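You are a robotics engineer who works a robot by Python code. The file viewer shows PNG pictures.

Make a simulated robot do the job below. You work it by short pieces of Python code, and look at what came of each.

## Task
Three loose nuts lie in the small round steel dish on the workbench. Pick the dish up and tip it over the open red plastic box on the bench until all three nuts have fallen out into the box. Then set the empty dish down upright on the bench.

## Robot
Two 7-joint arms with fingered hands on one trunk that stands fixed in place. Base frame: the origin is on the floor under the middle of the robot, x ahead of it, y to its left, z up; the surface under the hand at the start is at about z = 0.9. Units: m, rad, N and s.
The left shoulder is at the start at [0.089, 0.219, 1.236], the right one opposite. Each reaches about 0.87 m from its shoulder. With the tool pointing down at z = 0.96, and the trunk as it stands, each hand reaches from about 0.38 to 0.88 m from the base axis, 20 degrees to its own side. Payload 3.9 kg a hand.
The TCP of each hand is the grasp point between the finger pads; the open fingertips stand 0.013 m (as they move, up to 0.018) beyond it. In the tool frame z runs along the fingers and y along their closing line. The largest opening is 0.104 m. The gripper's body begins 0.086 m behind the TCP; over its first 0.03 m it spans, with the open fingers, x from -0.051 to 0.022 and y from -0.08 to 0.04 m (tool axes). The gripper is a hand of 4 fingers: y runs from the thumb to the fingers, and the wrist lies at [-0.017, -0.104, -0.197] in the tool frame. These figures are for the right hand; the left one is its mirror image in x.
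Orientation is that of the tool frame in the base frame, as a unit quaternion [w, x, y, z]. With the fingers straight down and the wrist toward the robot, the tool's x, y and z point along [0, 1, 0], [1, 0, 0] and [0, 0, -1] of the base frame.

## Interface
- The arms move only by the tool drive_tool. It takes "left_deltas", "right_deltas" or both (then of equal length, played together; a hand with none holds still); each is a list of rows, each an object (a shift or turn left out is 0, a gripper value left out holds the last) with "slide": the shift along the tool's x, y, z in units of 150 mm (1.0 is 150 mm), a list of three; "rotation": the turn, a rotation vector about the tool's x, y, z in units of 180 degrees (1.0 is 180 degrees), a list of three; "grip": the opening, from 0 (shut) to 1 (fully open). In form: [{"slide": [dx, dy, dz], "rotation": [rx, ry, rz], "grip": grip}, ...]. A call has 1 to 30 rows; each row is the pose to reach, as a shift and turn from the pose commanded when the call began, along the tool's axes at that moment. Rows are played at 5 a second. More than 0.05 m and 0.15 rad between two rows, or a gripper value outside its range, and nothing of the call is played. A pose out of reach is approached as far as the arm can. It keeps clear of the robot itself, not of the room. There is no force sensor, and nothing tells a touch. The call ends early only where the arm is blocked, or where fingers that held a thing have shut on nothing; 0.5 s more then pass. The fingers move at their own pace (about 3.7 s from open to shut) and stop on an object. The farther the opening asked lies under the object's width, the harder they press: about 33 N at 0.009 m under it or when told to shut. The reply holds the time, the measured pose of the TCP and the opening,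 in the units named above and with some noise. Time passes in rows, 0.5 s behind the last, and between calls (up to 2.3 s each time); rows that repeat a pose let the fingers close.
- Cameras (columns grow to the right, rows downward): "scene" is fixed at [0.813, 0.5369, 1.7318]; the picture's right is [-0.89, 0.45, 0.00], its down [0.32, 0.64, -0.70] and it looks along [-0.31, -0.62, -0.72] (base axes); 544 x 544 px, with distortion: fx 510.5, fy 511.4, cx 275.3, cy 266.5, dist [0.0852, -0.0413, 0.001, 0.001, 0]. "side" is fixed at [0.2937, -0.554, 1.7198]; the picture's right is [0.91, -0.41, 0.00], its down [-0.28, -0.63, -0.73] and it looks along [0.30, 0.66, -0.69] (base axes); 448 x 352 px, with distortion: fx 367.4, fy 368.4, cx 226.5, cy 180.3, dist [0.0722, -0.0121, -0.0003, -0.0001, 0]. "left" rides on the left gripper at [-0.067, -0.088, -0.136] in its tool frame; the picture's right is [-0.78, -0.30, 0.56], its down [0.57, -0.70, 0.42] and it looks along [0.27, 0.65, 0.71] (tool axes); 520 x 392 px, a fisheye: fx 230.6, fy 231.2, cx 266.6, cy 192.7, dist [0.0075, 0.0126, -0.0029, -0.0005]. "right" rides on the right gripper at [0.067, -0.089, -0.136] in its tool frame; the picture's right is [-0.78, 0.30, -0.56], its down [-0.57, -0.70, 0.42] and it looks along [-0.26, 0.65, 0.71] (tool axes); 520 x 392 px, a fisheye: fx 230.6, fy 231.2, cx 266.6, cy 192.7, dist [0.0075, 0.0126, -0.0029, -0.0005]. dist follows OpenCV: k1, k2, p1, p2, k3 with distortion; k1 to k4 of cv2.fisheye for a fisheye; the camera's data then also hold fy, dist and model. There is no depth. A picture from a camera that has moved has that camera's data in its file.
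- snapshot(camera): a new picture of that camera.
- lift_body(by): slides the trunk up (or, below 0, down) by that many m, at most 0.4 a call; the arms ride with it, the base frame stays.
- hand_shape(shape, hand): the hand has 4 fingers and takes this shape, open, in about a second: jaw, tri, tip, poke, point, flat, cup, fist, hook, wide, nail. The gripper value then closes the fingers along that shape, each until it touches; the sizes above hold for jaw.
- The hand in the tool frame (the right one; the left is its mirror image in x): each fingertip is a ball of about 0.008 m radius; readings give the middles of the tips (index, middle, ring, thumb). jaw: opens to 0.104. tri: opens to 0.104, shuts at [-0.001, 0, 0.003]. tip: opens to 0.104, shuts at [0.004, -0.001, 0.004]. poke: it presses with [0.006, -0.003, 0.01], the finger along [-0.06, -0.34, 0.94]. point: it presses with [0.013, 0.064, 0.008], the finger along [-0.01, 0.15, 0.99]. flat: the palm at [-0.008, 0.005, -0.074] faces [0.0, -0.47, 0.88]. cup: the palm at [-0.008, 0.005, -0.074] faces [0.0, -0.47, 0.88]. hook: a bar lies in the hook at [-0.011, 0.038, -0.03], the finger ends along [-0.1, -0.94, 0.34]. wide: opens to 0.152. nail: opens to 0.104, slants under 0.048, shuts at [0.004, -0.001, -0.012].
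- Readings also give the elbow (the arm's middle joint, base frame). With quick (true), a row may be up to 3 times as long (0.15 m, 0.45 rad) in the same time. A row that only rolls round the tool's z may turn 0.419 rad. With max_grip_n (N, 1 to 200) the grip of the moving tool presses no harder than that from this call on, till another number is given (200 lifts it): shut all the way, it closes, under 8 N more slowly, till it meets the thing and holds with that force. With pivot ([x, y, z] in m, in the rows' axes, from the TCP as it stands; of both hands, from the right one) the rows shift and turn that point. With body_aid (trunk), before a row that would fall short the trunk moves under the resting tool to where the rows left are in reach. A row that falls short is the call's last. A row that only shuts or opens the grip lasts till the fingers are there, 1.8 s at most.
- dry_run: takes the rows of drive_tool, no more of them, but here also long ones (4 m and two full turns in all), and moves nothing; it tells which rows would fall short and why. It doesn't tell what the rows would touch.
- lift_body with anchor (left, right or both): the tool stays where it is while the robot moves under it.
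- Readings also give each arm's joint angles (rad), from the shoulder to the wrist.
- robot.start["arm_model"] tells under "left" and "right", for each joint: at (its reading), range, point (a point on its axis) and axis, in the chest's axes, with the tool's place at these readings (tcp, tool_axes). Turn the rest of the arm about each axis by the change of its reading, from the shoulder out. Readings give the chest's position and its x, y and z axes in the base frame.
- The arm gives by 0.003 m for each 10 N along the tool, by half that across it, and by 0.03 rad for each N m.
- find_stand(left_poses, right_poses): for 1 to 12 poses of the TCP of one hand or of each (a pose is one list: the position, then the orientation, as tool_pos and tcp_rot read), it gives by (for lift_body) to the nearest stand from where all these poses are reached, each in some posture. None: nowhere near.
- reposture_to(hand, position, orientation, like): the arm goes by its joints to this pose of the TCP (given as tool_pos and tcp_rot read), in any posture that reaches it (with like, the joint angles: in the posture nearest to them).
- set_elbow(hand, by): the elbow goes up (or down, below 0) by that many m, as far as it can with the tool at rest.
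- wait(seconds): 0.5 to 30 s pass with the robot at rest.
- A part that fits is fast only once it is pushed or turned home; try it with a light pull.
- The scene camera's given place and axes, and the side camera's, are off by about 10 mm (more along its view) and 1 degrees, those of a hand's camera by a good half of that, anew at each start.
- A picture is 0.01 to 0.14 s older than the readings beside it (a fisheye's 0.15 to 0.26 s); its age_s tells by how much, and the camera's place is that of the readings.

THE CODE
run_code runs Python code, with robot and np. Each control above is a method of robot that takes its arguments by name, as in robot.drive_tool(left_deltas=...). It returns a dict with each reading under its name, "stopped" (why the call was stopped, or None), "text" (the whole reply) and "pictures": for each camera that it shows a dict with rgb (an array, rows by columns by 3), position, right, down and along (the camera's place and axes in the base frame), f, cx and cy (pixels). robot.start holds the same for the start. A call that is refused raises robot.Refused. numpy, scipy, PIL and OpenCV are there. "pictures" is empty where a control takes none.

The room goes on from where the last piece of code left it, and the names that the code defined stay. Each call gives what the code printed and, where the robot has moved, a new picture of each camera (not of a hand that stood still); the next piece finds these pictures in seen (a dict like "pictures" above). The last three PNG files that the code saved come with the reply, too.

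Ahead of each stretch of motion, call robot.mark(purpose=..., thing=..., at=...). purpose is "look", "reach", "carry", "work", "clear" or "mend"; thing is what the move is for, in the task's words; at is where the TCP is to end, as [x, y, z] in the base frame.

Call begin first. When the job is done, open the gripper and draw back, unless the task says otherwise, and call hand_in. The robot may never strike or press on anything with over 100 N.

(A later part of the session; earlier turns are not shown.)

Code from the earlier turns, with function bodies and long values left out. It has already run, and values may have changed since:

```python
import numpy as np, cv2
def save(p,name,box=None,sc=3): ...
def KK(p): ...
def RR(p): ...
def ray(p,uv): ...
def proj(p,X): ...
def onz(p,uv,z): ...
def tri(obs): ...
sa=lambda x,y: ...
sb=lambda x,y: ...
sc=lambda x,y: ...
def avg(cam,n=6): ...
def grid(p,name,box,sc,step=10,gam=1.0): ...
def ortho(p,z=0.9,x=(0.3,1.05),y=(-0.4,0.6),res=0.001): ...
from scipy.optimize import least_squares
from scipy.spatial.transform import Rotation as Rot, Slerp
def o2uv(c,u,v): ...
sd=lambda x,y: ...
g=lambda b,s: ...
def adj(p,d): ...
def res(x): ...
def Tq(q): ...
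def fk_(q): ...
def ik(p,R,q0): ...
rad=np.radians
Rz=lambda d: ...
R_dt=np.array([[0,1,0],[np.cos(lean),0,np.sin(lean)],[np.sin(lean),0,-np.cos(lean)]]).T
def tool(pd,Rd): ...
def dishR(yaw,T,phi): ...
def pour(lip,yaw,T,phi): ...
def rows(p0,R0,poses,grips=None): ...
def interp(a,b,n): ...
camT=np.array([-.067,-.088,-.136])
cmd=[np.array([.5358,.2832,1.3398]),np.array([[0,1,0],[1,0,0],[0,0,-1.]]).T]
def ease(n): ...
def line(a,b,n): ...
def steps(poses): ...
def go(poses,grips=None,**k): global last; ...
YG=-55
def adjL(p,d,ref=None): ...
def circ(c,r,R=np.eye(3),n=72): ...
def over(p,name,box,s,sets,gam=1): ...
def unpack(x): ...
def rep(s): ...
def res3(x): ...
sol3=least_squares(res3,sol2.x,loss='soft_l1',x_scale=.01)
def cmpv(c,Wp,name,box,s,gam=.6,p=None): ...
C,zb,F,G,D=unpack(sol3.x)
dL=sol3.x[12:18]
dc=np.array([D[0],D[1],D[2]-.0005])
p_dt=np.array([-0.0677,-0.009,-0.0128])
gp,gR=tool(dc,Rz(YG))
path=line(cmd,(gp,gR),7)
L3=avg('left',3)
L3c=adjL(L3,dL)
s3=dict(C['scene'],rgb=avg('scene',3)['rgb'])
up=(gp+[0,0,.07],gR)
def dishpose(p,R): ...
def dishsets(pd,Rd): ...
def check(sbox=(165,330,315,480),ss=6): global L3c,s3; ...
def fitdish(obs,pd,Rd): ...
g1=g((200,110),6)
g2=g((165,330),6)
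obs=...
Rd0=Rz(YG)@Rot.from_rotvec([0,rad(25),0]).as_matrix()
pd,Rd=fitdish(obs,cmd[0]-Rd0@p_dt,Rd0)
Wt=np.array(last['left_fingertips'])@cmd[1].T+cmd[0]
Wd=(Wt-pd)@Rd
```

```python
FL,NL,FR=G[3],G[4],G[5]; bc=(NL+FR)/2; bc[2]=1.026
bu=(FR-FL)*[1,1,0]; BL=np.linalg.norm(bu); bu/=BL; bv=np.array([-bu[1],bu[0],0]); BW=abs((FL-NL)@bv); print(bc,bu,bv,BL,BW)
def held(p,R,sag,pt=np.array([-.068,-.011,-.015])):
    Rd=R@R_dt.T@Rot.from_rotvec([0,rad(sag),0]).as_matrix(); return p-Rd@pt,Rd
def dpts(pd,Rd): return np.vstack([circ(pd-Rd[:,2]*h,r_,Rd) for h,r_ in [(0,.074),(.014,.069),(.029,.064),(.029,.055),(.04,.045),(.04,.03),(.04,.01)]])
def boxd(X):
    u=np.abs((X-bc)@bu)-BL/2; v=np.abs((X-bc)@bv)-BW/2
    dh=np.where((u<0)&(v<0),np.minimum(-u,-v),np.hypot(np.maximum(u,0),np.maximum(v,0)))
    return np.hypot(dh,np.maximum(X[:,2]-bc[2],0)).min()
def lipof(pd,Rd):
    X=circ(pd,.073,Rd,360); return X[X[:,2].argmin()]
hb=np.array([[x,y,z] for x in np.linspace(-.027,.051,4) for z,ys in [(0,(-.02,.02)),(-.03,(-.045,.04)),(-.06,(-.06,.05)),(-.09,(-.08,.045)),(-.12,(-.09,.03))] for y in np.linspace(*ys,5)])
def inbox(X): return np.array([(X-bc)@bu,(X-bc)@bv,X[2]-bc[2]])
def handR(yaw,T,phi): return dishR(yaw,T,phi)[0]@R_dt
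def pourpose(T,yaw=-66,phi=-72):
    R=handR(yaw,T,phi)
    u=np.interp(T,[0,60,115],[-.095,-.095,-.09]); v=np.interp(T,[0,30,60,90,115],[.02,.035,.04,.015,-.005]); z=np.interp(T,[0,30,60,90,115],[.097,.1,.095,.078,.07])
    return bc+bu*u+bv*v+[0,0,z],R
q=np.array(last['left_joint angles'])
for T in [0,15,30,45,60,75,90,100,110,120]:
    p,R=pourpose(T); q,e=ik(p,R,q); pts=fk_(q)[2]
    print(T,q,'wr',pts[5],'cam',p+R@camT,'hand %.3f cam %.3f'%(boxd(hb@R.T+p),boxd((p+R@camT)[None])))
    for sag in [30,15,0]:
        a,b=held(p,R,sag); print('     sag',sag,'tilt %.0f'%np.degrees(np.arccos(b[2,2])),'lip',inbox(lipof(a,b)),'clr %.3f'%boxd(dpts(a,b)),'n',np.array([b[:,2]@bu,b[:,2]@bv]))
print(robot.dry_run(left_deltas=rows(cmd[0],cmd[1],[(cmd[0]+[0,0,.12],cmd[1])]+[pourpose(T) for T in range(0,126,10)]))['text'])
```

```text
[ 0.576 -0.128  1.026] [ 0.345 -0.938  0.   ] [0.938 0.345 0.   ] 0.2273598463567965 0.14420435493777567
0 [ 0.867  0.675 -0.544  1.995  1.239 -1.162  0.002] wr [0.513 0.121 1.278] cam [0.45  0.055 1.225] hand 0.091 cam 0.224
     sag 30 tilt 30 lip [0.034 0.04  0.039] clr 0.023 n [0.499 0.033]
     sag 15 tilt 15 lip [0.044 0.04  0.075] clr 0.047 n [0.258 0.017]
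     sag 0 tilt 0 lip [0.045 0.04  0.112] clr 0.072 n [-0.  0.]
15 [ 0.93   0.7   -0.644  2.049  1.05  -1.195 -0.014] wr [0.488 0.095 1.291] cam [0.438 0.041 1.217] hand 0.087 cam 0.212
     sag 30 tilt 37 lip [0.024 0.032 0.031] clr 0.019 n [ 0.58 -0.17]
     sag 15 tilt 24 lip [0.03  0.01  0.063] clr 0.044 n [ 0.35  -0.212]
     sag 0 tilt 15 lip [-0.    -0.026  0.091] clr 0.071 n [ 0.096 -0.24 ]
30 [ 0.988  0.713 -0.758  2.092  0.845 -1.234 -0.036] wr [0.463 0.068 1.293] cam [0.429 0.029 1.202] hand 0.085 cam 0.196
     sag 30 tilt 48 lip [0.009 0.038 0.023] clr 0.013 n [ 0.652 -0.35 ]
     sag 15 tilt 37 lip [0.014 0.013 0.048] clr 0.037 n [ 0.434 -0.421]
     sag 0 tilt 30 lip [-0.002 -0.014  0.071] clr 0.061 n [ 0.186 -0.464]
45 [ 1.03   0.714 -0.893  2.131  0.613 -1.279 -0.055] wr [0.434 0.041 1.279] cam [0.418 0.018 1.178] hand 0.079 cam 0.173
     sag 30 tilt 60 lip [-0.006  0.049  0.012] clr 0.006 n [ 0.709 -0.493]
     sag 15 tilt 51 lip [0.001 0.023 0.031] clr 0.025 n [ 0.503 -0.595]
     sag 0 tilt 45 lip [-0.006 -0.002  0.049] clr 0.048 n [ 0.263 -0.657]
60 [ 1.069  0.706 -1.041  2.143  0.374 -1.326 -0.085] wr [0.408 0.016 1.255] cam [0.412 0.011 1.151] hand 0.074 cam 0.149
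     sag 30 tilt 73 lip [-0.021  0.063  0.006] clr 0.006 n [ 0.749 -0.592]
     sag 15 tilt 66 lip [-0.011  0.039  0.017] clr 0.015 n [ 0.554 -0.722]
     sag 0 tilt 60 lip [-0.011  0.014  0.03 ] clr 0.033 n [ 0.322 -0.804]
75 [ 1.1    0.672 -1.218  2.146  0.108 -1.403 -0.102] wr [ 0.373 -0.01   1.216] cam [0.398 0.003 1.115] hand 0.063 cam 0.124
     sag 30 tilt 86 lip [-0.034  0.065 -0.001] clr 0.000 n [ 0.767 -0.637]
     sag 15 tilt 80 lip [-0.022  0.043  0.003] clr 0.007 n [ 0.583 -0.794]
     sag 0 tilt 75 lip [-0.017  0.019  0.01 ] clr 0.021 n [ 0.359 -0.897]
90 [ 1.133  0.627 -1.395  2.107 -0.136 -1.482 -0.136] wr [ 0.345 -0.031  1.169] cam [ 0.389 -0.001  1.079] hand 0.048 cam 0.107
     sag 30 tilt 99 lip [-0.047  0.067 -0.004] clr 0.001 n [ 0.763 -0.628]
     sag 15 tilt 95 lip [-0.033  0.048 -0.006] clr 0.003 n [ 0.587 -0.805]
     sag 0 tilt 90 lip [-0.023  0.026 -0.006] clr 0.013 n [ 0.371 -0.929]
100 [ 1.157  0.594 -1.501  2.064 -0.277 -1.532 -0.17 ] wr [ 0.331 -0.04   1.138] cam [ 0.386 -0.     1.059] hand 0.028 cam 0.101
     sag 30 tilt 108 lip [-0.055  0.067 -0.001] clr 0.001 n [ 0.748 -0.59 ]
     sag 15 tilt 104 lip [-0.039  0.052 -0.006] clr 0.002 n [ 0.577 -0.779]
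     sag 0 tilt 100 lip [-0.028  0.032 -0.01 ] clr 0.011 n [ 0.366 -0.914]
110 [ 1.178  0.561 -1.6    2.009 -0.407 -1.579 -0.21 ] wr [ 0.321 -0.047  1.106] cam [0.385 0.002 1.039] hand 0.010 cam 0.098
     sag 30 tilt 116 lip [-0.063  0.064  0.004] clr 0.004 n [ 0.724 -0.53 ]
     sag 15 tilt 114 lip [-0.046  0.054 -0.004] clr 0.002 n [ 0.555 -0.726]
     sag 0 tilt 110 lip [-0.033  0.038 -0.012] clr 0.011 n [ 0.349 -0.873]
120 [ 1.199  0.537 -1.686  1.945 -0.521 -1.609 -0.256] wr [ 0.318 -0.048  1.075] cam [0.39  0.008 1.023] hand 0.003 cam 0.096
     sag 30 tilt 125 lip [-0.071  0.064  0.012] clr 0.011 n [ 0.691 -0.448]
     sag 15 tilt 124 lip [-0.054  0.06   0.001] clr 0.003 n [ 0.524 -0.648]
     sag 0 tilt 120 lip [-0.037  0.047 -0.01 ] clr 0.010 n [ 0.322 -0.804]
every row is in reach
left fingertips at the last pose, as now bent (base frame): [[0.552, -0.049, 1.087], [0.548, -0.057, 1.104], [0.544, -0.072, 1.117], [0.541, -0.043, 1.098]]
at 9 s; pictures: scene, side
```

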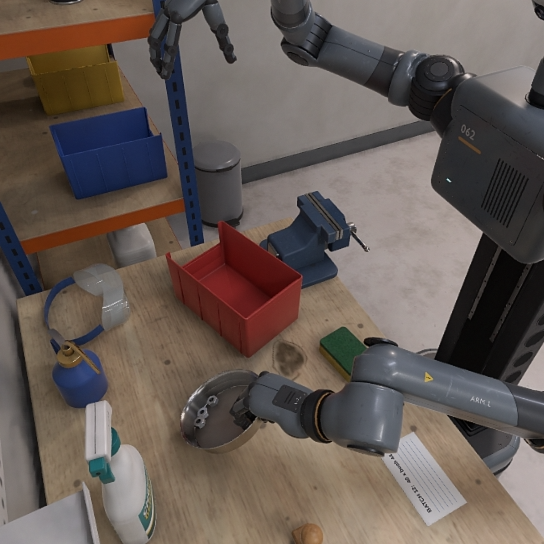

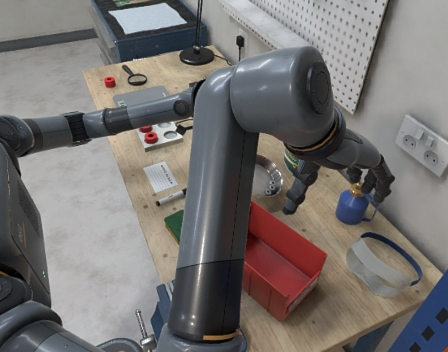

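```python
def vised(X):
    X=np.atleast_2d(X)
    def bd(l,h): return np.linalg.norm(np.maximum(np.maximum(np.array(l)-X,X-np.array(h)),0),axis=1).min()
    return min(bd([.29,-.28,.9],[.385,-.125,1.035]),bd([.385,-.25,.9],[.47,-.15,1.0]),bd([.24,-.3,.93],[.29,-.08,1.0]))
def pourpose(T,yaw=-77,phi=-66,sag=20):
    R=handR(np.interp(T,[0,60],[-70,yaw]),T,phi)
    pd_,Rd_=held(np.zeros(3),R,sag); l=lipof(pd_,Rd_)
    u=np.interp(T,[0,60,115],[.025,-.008,-.03]); v=np.interp(T,[0,60,115],[0,.005,.008]); z=np.interp(T,[0,30,60,80,100,120],[.068,.042,.017,.007,.005,.015])
    return bc+bu*u+bv*v+[0,0,z]-l,R
q=np.array(last['left_joint angles'])
for T in [0,20,40,60,75,90,100,110,120]:
    p,R=pourpose(T); q,e=ik(p,R,q); pts=fk_(q)[2]
    print(T,q,'tcp',p,'wr',pts[5],'hand %.3f cam %.3f vise hand %.3f wr %.3f cam %.3f'%(boxd(hb@R.T+p),boxd((p+R@camT)[None]),vised(hb@R.T+p),vised(pts[5:7]),vised(p+R@camT)))
    for sag in [30,15,0]:
        a,b=held(p,R,sag); print('     sag',sag,'tilt %.0f'%np.degrees(np.arccos(b[2,2])),'lip',inbox(lipof(a,b)),'clr %.3f'%boxd(dpts(a,b)),'n',np.array([b[:,2]@bu,b[:,2]@bv]))
def bez(P_,R0_,R1_,n,ss=None):
    from math import comb
    P_=np.array(P_);k=len(P_)-1;sl=Slerp([0,1],Rot.from_matrix([R0_,R1_]))
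    return [(sum(comb(k,i)*s**i*(1-s)**(k-i)*P_[i] for i in range(k+1)),sl(s).as_matrix()) for s in (ease(n) if ss is None else ss)]
pA,RA=pourpose(0)
carry=bez([cmd[0],cmd[0]+[0,0,.14],cmd[0]+[0,0,.14],pA],cmd[1],RA,18)
print([round(boxd(dpts(*held(p,R,32))),3) for p,R in carry],steps(carry))
print(robot.dry_run(left_deltas=rows(cmd[0],cmd[1],carry[1::2]+[pourpose(T) for T in range(0,121,8)]))['text'])
```

```text
0 [ 0.83   0.731 -0.513  2.1    1.317 -1.176 -0.013] tcp [ 0.528 -0.026  1.128] wr [0.489 0.13  1.283] hand 0.098 cam 0.240 vise hand 0.170 wr 0.326 cam 0.278
     sag 30 tilt 30 lip [0.017 0.    0.045] clr 0.042 n [ 0.5   -0.002]
     sag 15 tilt 15 lip [ 0.027 -0.     0.08 ] clr 0.064 n [ 0.259 -0.001]
     sag 0 tilt 0 lip [ 0.028 -0.     0.117] clr 0.081 n [0. 0.]
20 [ 0.974  0.74  -0.646  2.057  1.142 -1.224 -0.139] tcp [ 0.563 -0.022  1.132] wr [0.487 0.097 1.305] hand 0.095 cam 0.225 vise hand 0.178 wr 0.324 cam 0.266
     sag 30 tilt 42 lip [0.009 0.016 0.031] clr 0.025 n [ 0.603 -0.286]
     sag 15 tilt 29 lip [ 0.014 -0.007  0.061] clr 0.050 n [ 0.377 -0.313]
     sag 0 tilt 20 lip [-0.009 -0.035  0.089] clr 0.076 n [ 0.125 -0.318]
40 [ 1.064  0.733 -0.811  2.124  0.876 -1.279 -0.174] tcp [ 0.565 -0.032  1.135] wr [0.447 0.052 1.305] hand 0.093 cam 0.204 vise hand 0.170 wr 0.293 cam 0.235
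     sag 30 tilt 58 lip [-0.003  0.02   0.02 ] clr 0.020 n [ 0.665 -0.523]
     sag 15 tilt 48 lip [ 0.004 -0.005  0.041] clr 0.045 n [ 0.453 -0.585]
     sag 0 tilt 40 lip [-0.006 -0.031  0.062] clr 0.069 n [ 0.211 -0.607]
60 [ 1.124  0.71  -1.015  2.2    0.55  -1.348 -0.196] tcp [ 0.553 -0.043  1.132] wr [0.394 0.011 1.279] hand 0.086 cam 0.177 vise hand 0.144 wr 0.246 cam 0.197
     sag 30 tilt 75 lip [-0.015  0.022  0.01 ] clr 0.019 n [ 0.683 -0.683]
     sag 15 tilt 67 lip [-0.005 -0.003  0.021] clr 0.039 n [ 0.483 -0.783]
     sag 0 tilt 60 lip [-0.007 -0.029  0.035] clr 0.052 n [ 0.25  -0.829]
75 [ 1.18   0.654 -1.203  2.218  0.281 -1.451 -0.191] tcp [ 0.538 -0.055  1.128] wr [ 0.351 -0.022  1.246] hand 0.080 cam 0.160 vise hand 0.113 wr 0.204 cam 0.164
     sag 30 tilt 88 lip [-0.022  0.022  0.007] clr 0.024 n [ 0.694 -0.719]
     sag 15 tilt 81 lip [-0.01  -0.002  0.011] clr 0.039 n [ 0.504 -0.851]
     sag 0 tilt 75 lip [-0.007 -0.028  0.018] clr 0.043 n [ 0.279 -0.925]
90 [ 1.24   0.581 -1.398  2.193  0.037 -1.562 -0.206] tcp [ 0.522 -0.067  1.122] wr [ 0.314 -0.049  1.203] hand 0.060 cam 0.147 vise hand 0.071 wr 0.162 cam 0.135
     sag 30 tilt 102 lip [-0.031  0.019  0.008] clr 0.031 n [ 0.688 -0.697]
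     sag 15 tilt 96 lip [-0.016 -0.001  0.005] clr 0.042 n [ 0.506 -0.856]
     sag 0 tilt 90 lip [-0.008 -0.025  0.006] clr 0.039 n [ 0.289 -0.957]
100 [ 1.277  0.524 -1.524  2.144 -0.106 -1.629 -0.227] tcp [ 0.513 -0.075  1.117] wr [ 0.296 -0.064  1.169] hand 0.048 cam 0.139 vise hand 0.045 wr 0.131 cam 0.117
     sag 30 tilt 111 lip [-0.035  0.018  0.009] clr 0.034 n [ 0.674 -0.651]
     sag 15 tilt 106 lip [-0.019  0.001  0.003] clr 0.044 n [ 0.496 -0.825]
     sag 0 tilt 100 lip [-0.008 -0.021 -0.001] clr 0.038 n [ 0.285 -0.943]
110 [ 1.313  0.468 -1.633  2.09  -0.225 -1.694 -0.262] tcp [ 0.504 -0.082  1.115] wr [ 0.282 -0.075  1.138] hand 0.041 cam 0.135 vise hand 0.027 wr 0.104 cam 0.105
     sag 30 tilt 119 lip [-0.04   0.015  0.016] clr 0.040 n [ 0.652 -0.58 ]
     sag 15 tilt 115 lip [-0.023  0.003  0.007] clr 0.046 n [ 0.478 -0.766]
     sag 0 tilt 110 lip [-0.01  -0.017 -0.001] clr 0.038 n [ 0.272 -0.9  ]
120 [ 1.344  0.407 -1.734  2.008 -0.329 -1.741 -0.302] tcp [ 0.498 -0.091  1.111] wr [ 0.275 -0.085  1.103] hand 0.032 cam 0.127 vise hand 0.020 wr 0.074 cam 0.092
     sag 30 tilt 128 lip [-0.042  0.011  0.023] clr 0.046 n [ 0.625 -0.489]
     sag 15 tilt 125 lip [-0.023  0.005  0.011] clr 0.046 n [ 0.453 -0.682]
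     sag 0 tilt 120 lip [-0.007 -0.01  -0.001] clr 0.039 n [ 0.25  -0.829]
[np.float64(0.075), np.float64(0.075), np.float64(0.074), np.float64(0.073), np.float64(0.071), np.float64(0.07), np.float64(0.069), np.float64(0.068), np.float64(0.062), np.float64(0.051), np.float64(0.037), np.float64(0.03), np.float64(0.025), np.float64(0.024), np.float64(0.027), np.float64(0.033), np.float64(0.038), np.float64(0.04)] (np.float64(0.03076286026352936), 0.022730493302820124)
every row is in reach
left fingertips at the last pose, as now bent (base frame): [[0.509, -0.094, 1.101], [0.506, -0.103, 1.117], [0.502, -0.119, 1.13], [0.499, -0.089, 1.113]]
at 9 s; pictures: scene, side
```

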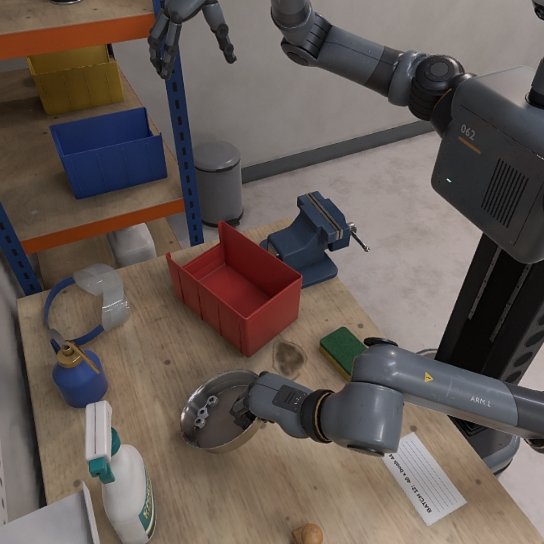

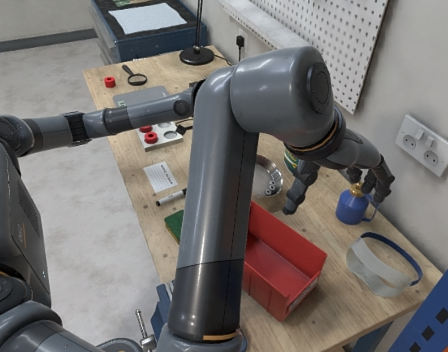

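```python
def check(sag=25,sbox=(160,180,340,360),ss=5):
    global L3c,s3
    pd,Rd=held(np.array(last['left_tool_pos']),Tq(last['left_tcp_rot']),sag)
    L3c=adjL(avg('left',2),dL); over(L3c,'a.png',(200,110,360,280),6,dishsets(pd,Rd),gam=.7)
    s3=dict(C['scene'],rgb=avg('scene',2)['rgb']); over(s3,'b.png',sbox,ss,dishsets(pd,Rd),gam=.7)
robot.mark(purpose='carry',thing='small round steel dish',at=list(map(float,pA)))
r=go(carry); check()
```

```text
stopped None t 12.8 pos [0.5292, -0.0253, 1.1295] err [0.002 0.001 0.001] rot err [-0.003 -0.004  0.004] w 0.0014
[[-0.0082, 0.0123, 0.0037], [0.0115, 0.0086, 0.0042], [0.0311, 0.012, -0.0005], [-0.0002, -0.0035, 0.001]] [0.848, 0.768, -0.534, 2.105, 1.339, -1.14, -0.002] [0.2994, 0.3797, 1.1143] [0.0002, -0.0006, 1.2237]
at 13 s; pictures: scene, left, side, a.png, b.png
```

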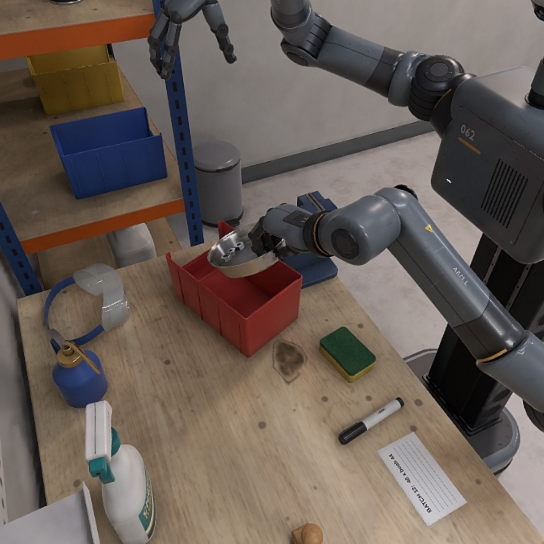

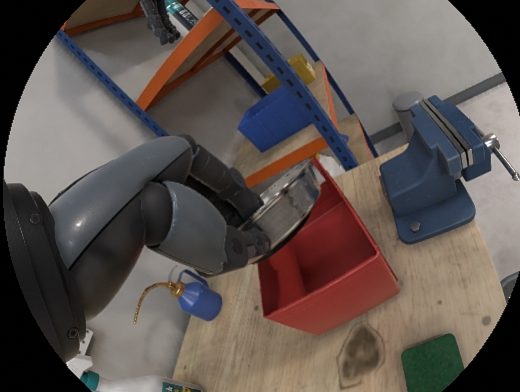

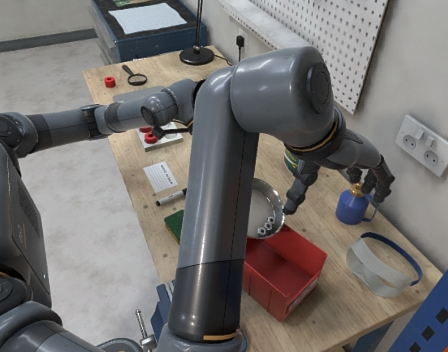

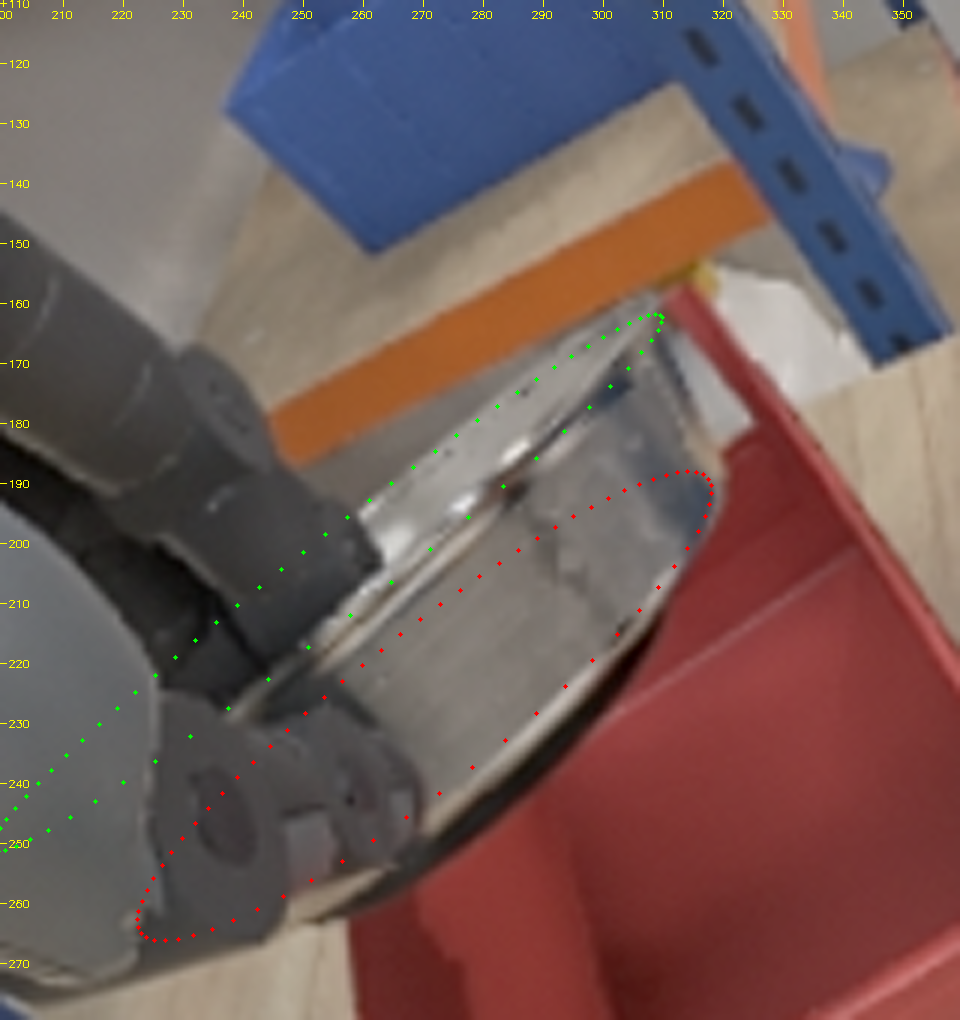

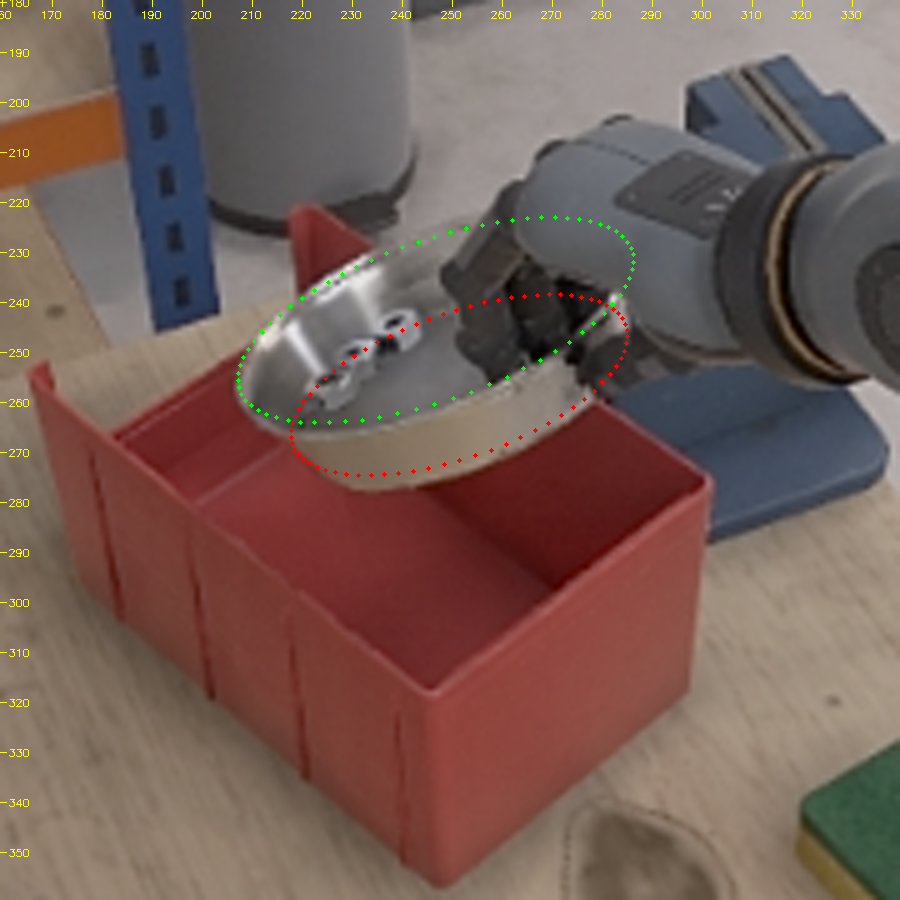

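```python
path=[pourpose(T) for T in 55*ease(15)]; print(steps(path))
robot.mark(purpose='work',thing='small round steel dish over the red plastic box',at=list(map(float,path[-1][0])))
r=go(path); check()
sdv=dict(C['side'],rgb=avg('side',2)['rgb']); over(sdv,'c.png',(210,170,340,330),6,dishsets(*held(*cmd,25)),gam=.7)
```

```text
(np.float64(0.008125904945276458), 0.101020114655402)
stopped None t 16.2 pos [0.5589, -0.0392, 1.1331] err [ 0.002  0.001 -0.   ] rot err [-0.003  0.002  0.004] w 0.0008
[[-0.008, 0.0092, 0.003], [0.0115, 0.0086, 0.0042], [0.0312, 0.0132, 0.0001], [0.001, -0.0058, 0.0025]] [1.138, 0.738, -0.981, 2.182, 0.653, -1.311, -0.168] [0.3469, 0.348, 1.1717] [0.0003, -0.0006, 1.2237]
at 16 s; pictures: scene, left, side, a.png, b.png, c.png
```

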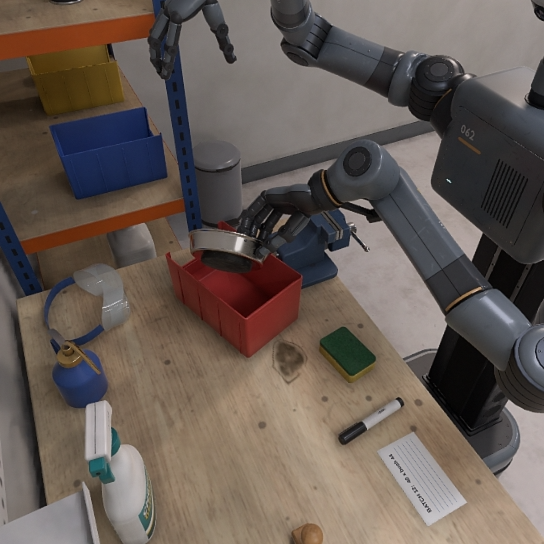

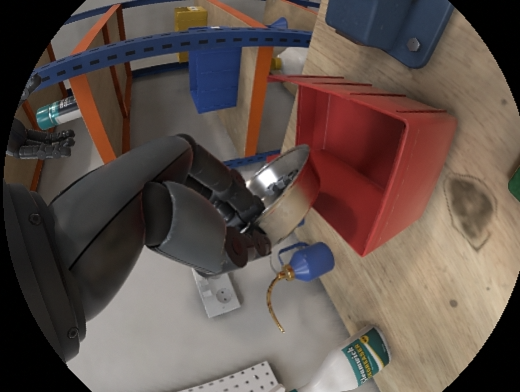

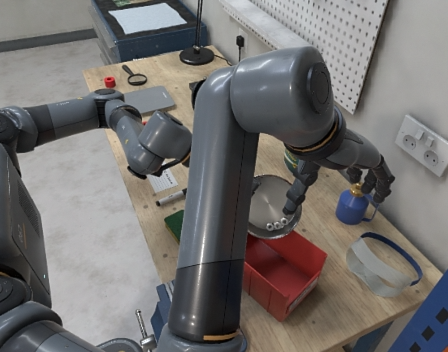

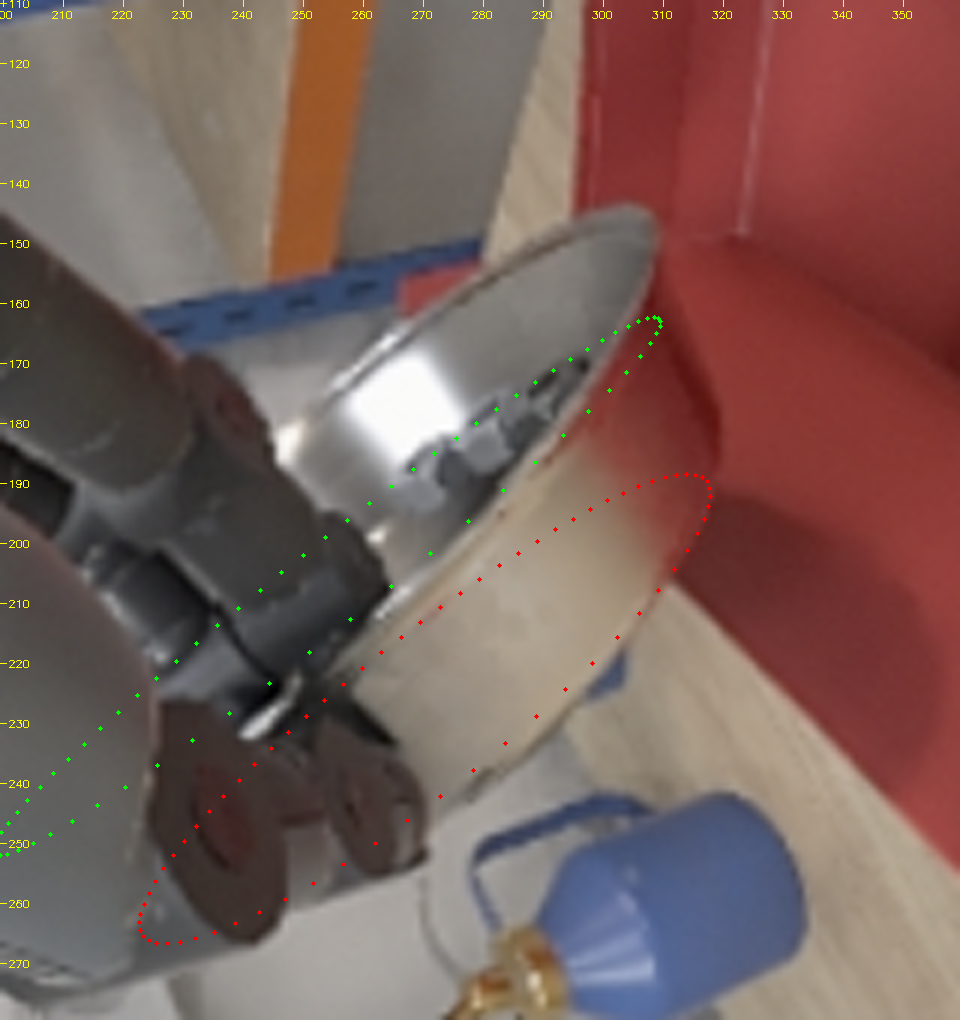

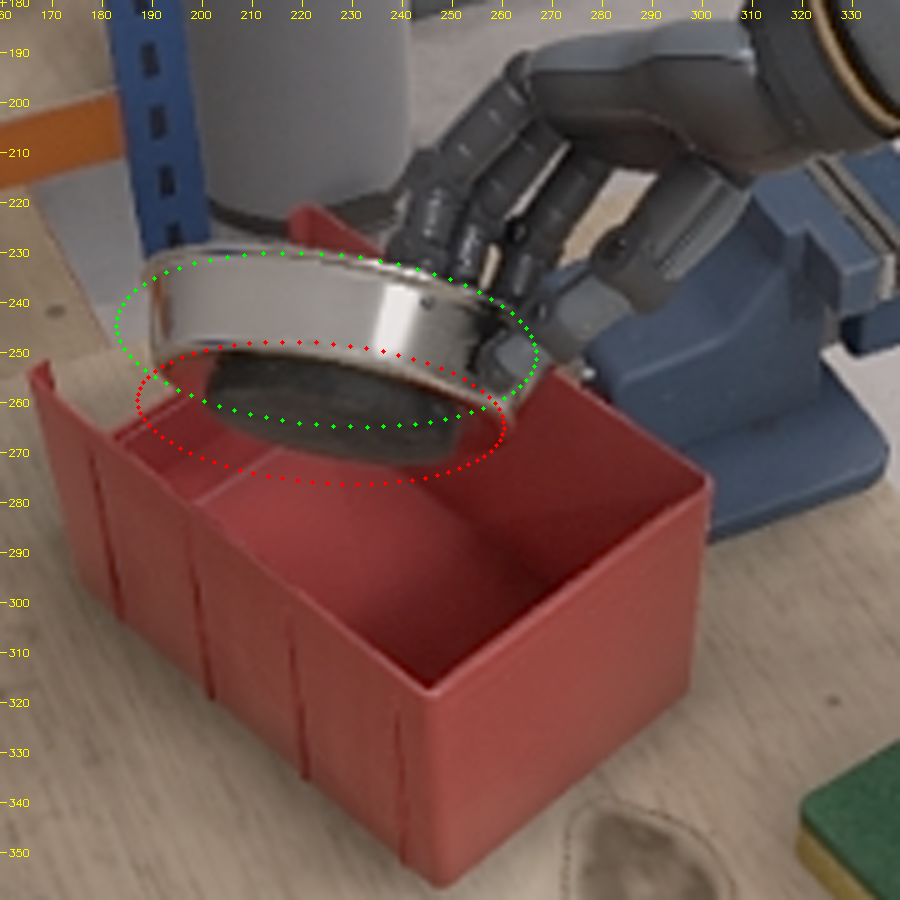

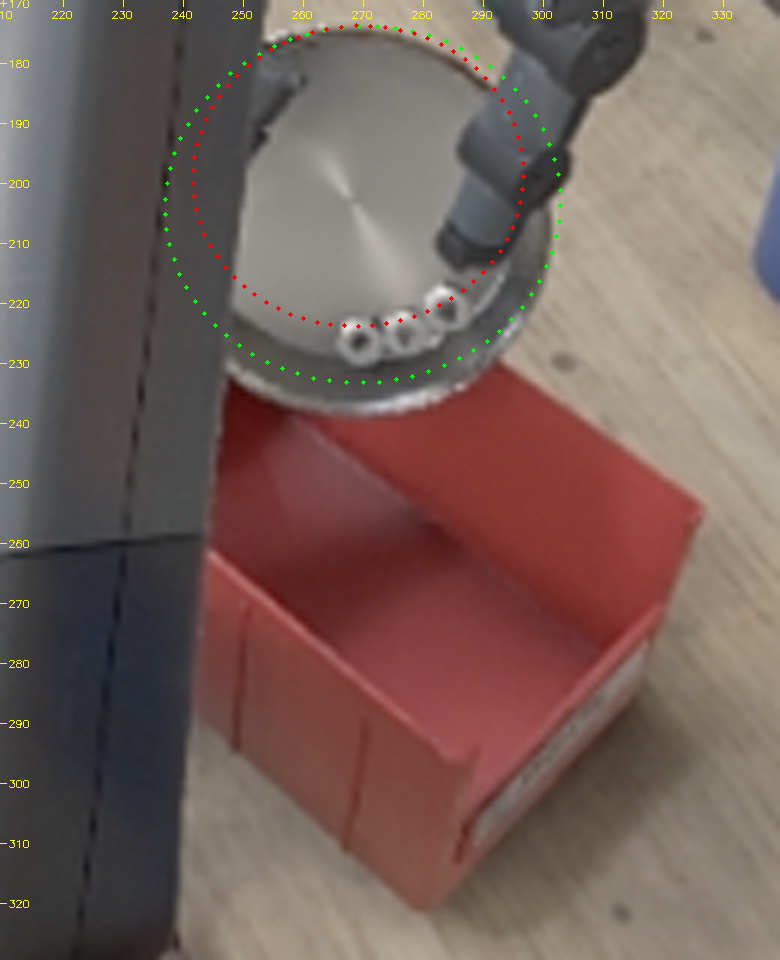

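```python
g2=g((160,180),5); g3=g((210,170),6)
obs=[(L3c,'rim',[g1(*q) for q in [(288,435),(345,372),(395,335),(480,275),(560,230),(630,210),(657,240),(635,320),(580,400),(500,500),(440,560),(385,605)]]),
(s3,'rim',[g2(*q) for q in [(145,263),(200,250),(290,250),(400,270),(490,300)]]),
(sdv,'rim',[g3(*q) for q in [(232,370),(300,400),(370,408),(440,393),(505,345),(545,270),(280,38),(330,27)]]),
(sdv,'flo',[g3(*q) for q in [(240,315),(300,355),(430,343),(495,285)]])]
pd,Rd=fitdish(obs,*held(*cmd,12))
print('tilt',np.degrees(np.arccos(Rd[2,2])),'rel',np.degrees(Rot.from_matrix((cmd[1]@R_dt.T).T@Rd).as_rotvec()),'lip',inbox(lipof(pd,Rd)),'centre',inbox(pd),'n',Rd[:,2]@bu,Rd[:,2]@bv,'clr',boxd(dpts(pd,Rd)))
print('TCP in dish',Rd.T@(cmd[0]-pd))
Wt=np.array(last['left_fingertips'])@cmd[1].T+cmd[0]; Wd=(Wt-pd)@Rd; print(Wd,np.hypot(Wd[:,0],Wd[:,1]))
for uv in [(358,342),(403,332),(446,308)]:
    d=ray(sdv,g3(*uv))[0]; t=((pd-Rd[:,2]*.017-sdv['position'])@Rd[:,2])/(d@Rd[:,2]); print('nut',inbox(sdv['position']+t*d))
over(L3c,'a.png',(200,110,360,280),6,dishsets(pd,Rd),gam=.7); over(s3,'b.png',(160,120,400,360),4,dishsets(pd,Rd)+[(circ(pd-Rd[:,2]*.040,.044,Rd),(0,255,255)),([cmd[0]+cmd[1]@camT],(255,255,0))],gam=.7)
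```

```text
rms 0.6498873076237539
tilt 59.98973427553522 rel [-1.815 13.913  0.191] lip [-0.006 -0.009  0.022] centre [-0.025  0.022  0.085] n 0.4710508416467601 -0.726605754288551 clr 0.03920632003990397
TCP in dish [-0.067 -0.004 -0.012]
[[-0.058 -0.013 -0.01 ]
 [-0.058  0.007 -0.01 ]
 [-0.056  0.027 -0.004]
 [-0.071 -0.003 -0.017]] [0.059 0.058 0.062 0.071]
nut [-0.01   0.019  0.034]
nut [0.001 0.031 0.04 ]
nut [0.01  0.044 0.05 ]
at 16 s; pictures: a.png, b.png
```

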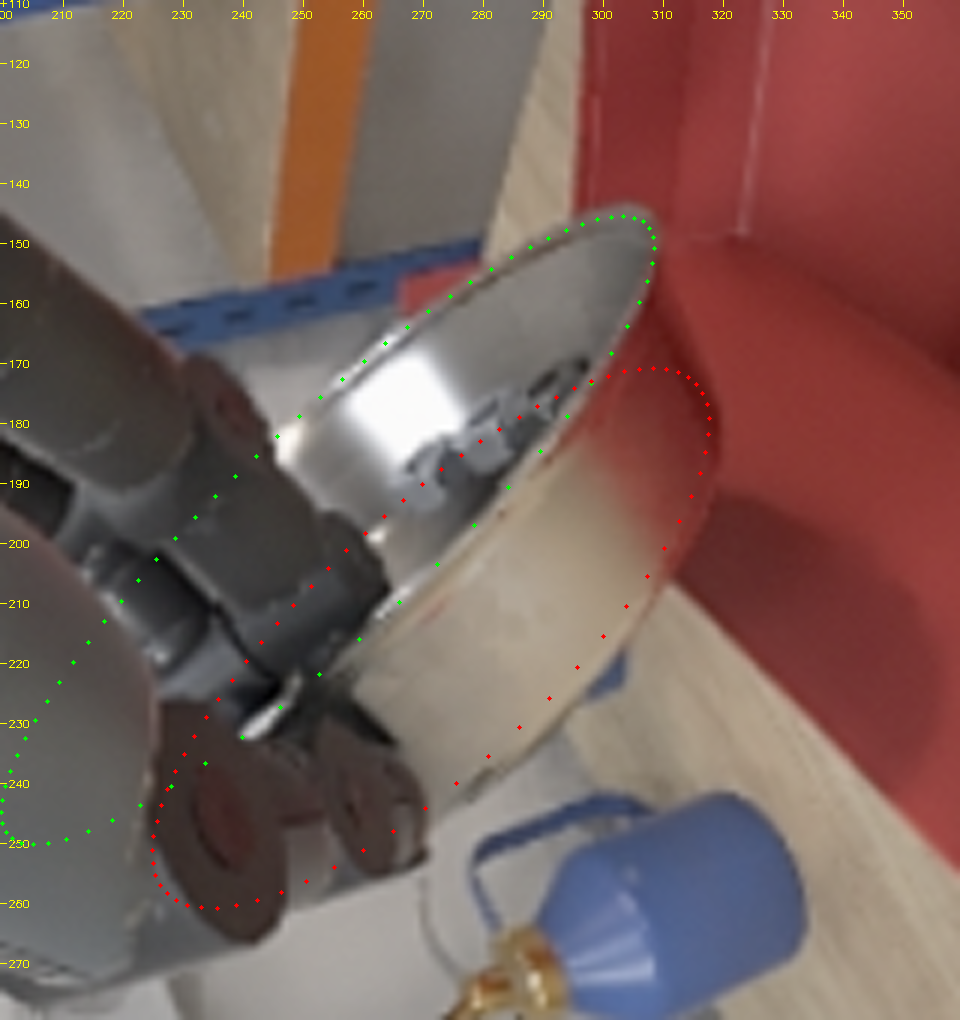

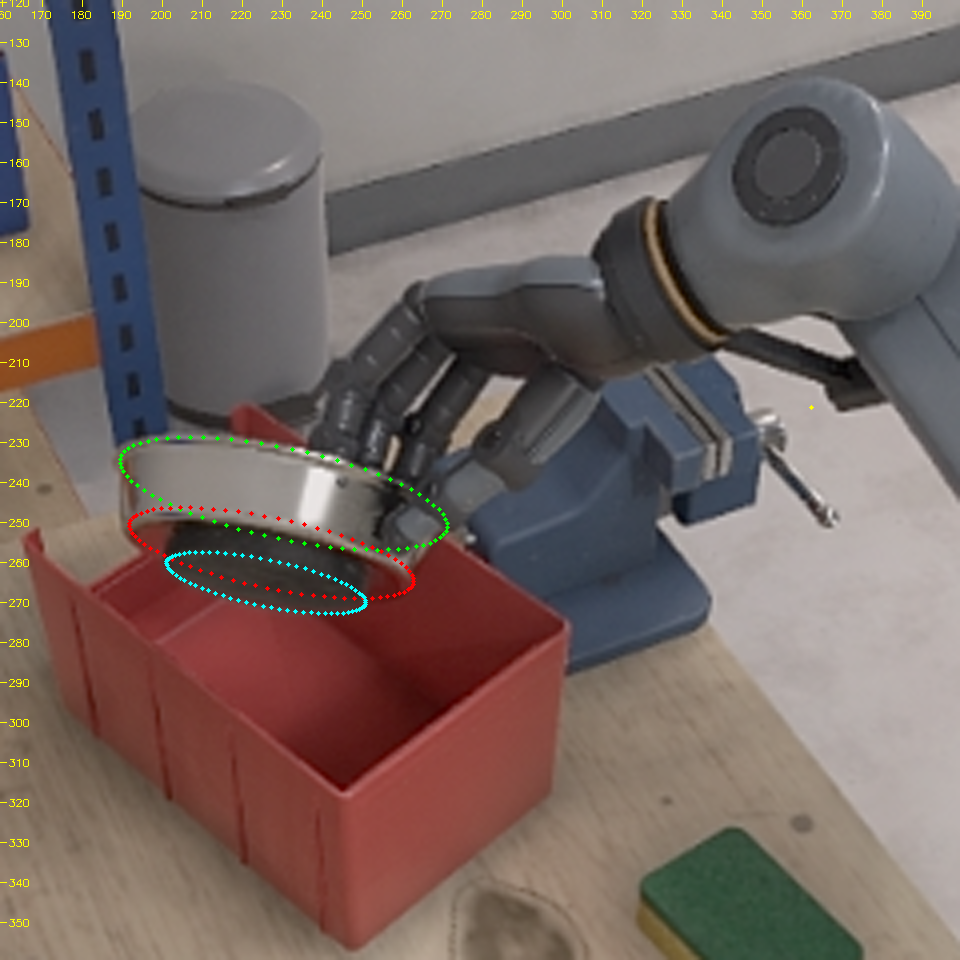

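```python
def pour2(T):
    p,R=pourpose(T); s=np.clip((T-55)/35,0,1)
    return p+s*(bv*.025-bu*.01+np.array([0,0,-.004])),R
pt2=np.array([-.067,-.003,-.012]); ok=True
for T in [65,75,85,95,108]:
    p,R=pour2(T); print(T,'hand %.3f cam %.3f vise %.3f'%(boxd(hb@R.T+p),boxd((p+R@camT)[None]),vised(hb@R.T+p)))
    for sag in [14,0,-14]:
        a,b=held(p,R,sag,pt2); c=boxd(dpts(a,b)); ok&=c>.008; print('     sag',sag,'tilt %.0f'%np.degrees(np.arccos(b[2,2])),'lip',inbox(lipof(a,b)),'clr %.3f'%c)
Ts=np.r_[57,60,64,68,72,np.linspace(75,105,13),107,108]
path=[pour2(T) for T in Ts]; print(steps(path))
t=robot.dry_run(left_deltas=rows(cmd[0],cmd[1],path))['text']; print(t)
if ok and 'every row' in t:
    robot.mark(purpose='work',thing='small round steel dish over the red plastic box',at=list(map(float,path[-1][0])))
    r=go(path)
    grid(avg('left',2),'a.png',(200,40,480,280),4,gam=.7); grid(avg('scene',2),'b.png',(150,150,420,380),4,gam=.7); grid(avg('right',2),'c.png',(30,160,200,300),6,gam=.7)
```

```text
65 hand 0.083 cam 0.170 vise 0.139
     sag 14 tilt 71 lip [-0.015 -0.     0.01 ] clr 0.032
     sag 0 tilt 65 lip [-0.014 -0.024  0.021] clr 0.049
     sag -14 tilt 60 lip [-0.023 -0.045  0.032] clr 0.041
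75 hand 0.078 cam 0.155 vise 0.117
     sag 14 tilt 81 lip [-0.02   0.01   0.002] clr 0.024
     sag 0 tilt 75 lip [-0.017 -0.014  0.008] clr 0.046
     sag -14 tilt 70 lip [-0.021 -0.036  0.017] clr 0.038
85 hand 0.065 cam 0.141 vise 0.091
     sag 14 tilt 91 lip [-0.028  0.019 -0.003] clr 0.019
     sag 0 tilt 85 lip [-0.021 -0.004 -0.001] clr 0.039
     sag -14 tilt 79 lip [-0.022 -0.027  0.003] clr 0.044
95 hand 0.047 cam 0.130 vise 0.067
     sag 14 tilt 101 lip [-0.032  0.025 -0.006] clr 0.017
     sag 0 tilt 95 lip [-0.023  0.004 -0.008] clr 0.035
     sag -14 tilt 89 lip [-0.022 -0.02  -0.008] clr 0.039
108 hand 0.029 cam 0.121 vise 0.045
     sag 14 tilt 113 lip [-0.037  0.029 -0.004] clr 0.024
     sag 0 tilt 108 lip [-0.025  0.01  -0.011] clr 0.034
     sag -14 tilt 102 lip [-0.02  -0.013 -0.016] clr 0.036
(np.float64(0.0034269336132798445), 0.06981317007977333)
every row is in reach
left fingertips at the last pose, as now bent (base frame): [[0.532, -0.064, 1.102], [0.533, -0.073, 1.119], [0.531, -0.088, 1.133], [0.525, -0.057, 1.116]]
stopped None t 20.7 pos [0.5267, -0.0623, 1.1128] err [0.002 0.    0.001] rot err [0.    0.002 0.002] w 0.0016
[[-0.0067, 0.0067, 0.0025], [0.011, 0.0079, 0.0029], [0.03, 0.0122, -0.0022], [0.0002, -0.0064, 0.0022]] [1.292, 0.553, -1.609, 2.103, -0.216, -1.613, -0.25] [0.3659, 0.2819, 1.1743] [0.0001, -0.0005, 1.2241]
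at 21 s; pictures: scene, left, side, a.png, b.png, c.png
```

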